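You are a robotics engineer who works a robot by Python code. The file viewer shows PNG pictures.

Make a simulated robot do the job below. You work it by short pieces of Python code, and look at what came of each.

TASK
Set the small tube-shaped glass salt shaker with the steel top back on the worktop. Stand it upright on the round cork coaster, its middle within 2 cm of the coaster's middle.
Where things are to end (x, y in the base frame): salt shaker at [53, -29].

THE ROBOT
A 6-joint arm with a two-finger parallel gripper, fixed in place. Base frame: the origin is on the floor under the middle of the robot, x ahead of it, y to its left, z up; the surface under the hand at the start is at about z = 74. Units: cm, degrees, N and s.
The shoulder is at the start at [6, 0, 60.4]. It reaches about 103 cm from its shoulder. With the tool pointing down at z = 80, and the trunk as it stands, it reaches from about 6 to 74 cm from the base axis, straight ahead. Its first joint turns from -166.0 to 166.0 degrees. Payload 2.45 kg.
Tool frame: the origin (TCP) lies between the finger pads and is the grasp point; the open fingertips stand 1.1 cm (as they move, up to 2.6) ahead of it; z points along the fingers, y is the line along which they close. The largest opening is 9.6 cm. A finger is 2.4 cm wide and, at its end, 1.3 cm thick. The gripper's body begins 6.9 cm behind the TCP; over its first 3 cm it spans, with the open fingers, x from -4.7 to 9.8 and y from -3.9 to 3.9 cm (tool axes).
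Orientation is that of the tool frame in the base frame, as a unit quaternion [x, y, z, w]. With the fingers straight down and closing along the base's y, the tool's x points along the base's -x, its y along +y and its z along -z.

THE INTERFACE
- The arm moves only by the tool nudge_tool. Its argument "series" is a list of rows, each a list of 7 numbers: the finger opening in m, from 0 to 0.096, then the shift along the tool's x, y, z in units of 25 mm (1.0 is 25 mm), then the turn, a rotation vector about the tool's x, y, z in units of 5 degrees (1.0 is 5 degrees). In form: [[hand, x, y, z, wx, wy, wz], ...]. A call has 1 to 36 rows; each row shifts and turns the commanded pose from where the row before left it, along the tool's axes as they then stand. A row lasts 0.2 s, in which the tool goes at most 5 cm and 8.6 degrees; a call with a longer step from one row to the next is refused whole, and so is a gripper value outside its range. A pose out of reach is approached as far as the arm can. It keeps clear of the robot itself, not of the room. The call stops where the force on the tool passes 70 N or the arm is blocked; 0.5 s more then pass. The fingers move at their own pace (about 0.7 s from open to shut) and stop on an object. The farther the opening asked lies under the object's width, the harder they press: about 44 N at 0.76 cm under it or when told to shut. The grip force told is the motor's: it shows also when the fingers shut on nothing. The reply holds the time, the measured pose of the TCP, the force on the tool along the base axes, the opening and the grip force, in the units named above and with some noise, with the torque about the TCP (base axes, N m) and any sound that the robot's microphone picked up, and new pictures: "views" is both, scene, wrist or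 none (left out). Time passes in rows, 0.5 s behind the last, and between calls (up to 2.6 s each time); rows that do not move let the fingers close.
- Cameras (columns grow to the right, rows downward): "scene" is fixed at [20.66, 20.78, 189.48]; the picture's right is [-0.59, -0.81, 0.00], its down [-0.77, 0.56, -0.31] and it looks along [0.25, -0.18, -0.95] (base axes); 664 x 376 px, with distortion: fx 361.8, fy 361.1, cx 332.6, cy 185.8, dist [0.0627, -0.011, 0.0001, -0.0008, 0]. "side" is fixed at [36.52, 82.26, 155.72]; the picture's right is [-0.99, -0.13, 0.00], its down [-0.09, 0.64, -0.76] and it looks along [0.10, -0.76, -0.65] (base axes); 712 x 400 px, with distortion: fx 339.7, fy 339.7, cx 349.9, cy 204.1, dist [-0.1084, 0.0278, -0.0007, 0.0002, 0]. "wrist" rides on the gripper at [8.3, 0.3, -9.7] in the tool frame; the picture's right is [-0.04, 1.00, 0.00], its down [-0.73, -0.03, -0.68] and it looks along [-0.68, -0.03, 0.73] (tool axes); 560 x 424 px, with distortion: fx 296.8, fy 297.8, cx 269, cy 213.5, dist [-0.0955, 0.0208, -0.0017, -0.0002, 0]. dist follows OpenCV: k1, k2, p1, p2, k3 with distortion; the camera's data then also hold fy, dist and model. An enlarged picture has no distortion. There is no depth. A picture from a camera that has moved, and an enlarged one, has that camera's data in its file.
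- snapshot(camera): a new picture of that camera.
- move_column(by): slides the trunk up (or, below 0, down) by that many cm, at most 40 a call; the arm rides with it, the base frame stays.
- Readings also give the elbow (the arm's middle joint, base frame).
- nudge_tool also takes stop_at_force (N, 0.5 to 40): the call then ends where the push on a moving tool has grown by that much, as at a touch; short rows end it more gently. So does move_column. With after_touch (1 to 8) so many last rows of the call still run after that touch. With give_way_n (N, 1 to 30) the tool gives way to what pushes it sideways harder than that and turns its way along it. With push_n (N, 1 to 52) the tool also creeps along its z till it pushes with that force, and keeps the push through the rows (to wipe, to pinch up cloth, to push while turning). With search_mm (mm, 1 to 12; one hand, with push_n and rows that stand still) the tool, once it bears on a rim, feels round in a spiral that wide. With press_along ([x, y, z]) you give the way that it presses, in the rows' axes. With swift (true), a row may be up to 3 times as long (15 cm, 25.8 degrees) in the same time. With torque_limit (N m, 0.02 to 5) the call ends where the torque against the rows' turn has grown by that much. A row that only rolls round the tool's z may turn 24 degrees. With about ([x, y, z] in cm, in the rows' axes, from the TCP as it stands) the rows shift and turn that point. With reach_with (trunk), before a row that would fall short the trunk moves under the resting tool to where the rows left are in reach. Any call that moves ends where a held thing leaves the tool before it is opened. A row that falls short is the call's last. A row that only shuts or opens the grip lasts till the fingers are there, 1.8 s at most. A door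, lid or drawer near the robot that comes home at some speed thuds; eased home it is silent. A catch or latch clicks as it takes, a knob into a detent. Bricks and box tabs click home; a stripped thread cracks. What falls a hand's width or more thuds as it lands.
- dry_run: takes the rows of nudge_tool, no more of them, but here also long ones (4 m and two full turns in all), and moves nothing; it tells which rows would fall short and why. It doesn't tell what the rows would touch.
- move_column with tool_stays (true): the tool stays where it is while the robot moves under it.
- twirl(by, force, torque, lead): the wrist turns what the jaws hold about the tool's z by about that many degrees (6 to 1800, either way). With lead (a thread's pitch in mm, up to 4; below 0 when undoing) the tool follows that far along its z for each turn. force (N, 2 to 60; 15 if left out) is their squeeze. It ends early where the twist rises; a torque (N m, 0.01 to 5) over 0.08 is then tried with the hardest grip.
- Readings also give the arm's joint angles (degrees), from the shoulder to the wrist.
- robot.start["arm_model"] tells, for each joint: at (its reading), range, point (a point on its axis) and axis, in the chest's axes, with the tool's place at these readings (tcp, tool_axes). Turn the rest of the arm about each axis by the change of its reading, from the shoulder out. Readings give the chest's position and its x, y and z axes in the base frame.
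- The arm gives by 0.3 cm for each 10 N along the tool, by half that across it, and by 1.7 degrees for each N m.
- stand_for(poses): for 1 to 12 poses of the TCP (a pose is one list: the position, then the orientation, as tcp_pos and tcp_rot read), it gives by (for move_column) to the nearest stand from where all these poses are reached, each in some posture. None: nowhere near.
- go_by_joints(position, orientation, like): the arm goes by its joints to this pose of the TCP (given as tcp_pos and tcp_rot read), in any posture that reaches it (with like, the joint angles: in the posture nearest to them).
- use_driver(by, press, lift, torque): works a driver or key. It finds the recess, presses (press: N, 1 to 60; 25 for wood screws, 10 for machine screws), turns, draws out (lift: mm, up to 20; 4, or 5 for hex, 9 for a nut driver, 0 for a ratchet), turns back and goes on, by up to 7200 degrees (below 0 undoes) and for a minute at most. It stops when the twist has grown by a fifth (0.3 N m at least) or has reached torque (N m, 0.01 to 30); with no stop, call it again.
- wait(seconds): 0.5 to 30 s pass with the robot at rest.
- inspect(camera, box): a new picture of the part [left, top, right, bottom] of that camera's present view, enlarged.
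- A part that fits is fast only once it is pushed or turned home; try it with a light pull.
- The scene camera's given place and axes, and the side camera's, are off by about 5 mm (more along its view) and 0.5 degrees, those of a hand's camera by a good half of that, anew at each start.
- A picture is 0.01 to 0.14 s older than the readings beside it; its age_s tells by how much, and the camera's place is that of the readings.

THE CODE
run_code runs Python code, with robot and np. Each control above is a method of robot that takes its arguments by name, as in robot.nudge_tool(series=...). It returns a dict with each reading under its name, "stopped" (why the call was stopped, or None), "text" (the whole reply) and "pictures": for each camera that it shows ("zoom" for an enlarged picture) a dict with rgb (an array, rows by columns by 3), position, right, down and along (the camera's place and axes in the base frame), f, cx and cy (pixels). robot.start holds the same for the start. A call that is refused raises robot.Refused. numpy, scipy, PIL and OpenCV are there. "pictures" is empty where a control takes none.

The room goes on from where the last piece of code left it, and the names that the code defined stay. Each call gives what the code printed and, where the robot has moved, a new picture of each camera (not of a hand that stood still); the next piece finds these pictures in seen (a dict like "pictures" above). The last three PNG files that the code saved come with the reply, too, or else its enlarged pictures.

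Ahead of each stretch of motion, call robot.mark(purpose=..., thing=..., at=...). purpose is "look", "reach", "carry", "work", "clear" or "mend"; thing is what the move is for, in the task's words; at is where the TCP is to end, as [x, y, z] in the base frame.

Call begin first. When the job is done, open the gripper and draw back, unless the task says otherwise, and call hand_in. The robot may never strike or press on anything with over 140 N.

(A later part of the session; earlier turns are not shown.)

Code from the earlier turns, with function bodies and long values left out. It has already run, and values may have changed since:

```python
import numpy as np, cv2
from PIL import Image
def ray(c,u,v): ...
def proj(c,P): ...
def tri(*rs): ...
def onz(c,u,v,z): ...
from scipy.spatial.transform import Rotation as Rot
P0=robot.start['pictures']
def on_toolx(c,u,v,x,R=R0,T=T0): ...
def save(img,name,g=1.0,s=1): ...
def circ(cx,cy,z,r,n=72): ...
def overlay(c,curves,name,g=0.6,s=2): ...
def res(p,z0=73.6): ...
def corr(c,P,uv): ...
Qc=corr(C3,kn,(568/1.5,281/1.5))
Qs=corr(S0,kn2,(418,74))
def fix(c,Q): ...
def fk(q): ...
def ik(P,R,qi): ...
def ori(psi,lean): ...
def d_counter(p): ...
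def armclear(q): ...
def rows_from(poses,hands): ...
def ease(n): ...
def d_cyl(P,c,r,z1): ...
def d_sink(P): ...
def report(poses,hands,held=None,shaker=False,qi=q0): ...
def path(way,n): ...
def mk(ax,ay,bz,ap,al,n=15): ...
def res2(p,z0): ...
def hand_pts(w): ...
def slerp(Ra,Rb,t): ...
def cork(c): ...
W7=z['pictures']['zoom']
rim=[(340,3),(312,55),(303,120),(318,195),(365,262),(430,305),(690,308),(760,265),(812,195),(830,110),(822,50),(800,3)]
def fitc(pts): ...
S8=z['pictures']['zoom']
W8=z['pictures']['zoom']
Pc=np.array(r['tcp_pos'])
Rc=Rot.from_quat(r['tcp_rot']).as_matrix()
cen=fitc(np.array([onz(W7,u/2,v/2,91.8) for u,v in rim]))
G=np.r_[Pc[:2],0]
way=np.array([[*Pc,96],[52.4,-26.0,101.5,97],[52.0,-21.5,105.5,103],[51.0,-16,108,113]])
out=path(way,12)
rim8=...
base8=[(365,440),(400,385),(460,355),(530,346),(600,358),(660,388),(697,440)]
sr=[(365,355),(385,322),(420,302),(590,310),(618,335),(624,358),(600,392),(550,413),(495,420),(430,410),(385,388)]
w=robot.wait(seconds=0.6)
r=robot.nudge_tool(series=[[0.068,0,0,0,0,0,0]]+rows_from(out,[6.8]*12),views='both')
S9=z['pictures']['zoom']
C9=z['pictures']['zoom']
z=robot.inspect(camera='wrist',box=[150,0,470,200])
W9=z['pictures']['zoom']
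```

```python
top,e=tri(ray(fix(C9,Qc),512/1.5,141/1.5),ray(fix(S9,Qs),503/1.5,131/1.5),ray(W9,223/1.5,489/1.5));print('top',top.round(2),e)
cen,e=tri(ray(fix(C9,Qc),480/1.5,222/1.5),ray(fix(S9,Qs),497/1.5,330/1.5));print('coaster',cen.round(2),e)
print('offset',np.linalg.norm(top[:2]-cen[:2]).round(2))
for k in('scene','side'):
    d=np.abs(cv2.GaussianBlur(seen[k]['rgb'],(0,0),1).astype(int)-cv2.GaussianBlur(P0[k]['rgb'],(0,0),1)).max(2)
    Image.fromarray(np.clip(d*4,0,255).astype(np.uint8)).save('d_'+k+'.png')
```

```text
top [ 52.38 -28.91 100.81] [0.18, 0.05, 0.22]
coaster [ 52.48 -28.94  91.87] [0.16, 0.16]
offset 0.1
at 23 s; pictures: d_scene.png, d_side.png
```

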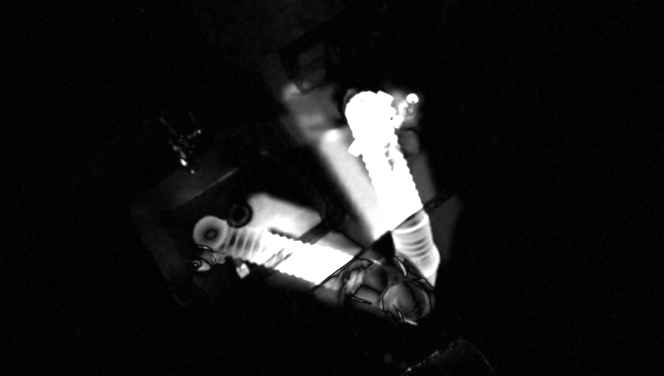

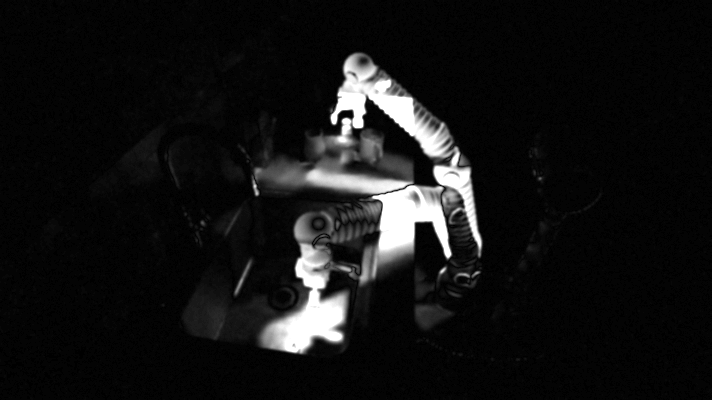

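Request:
hand_in()

```text
Handed in.
```

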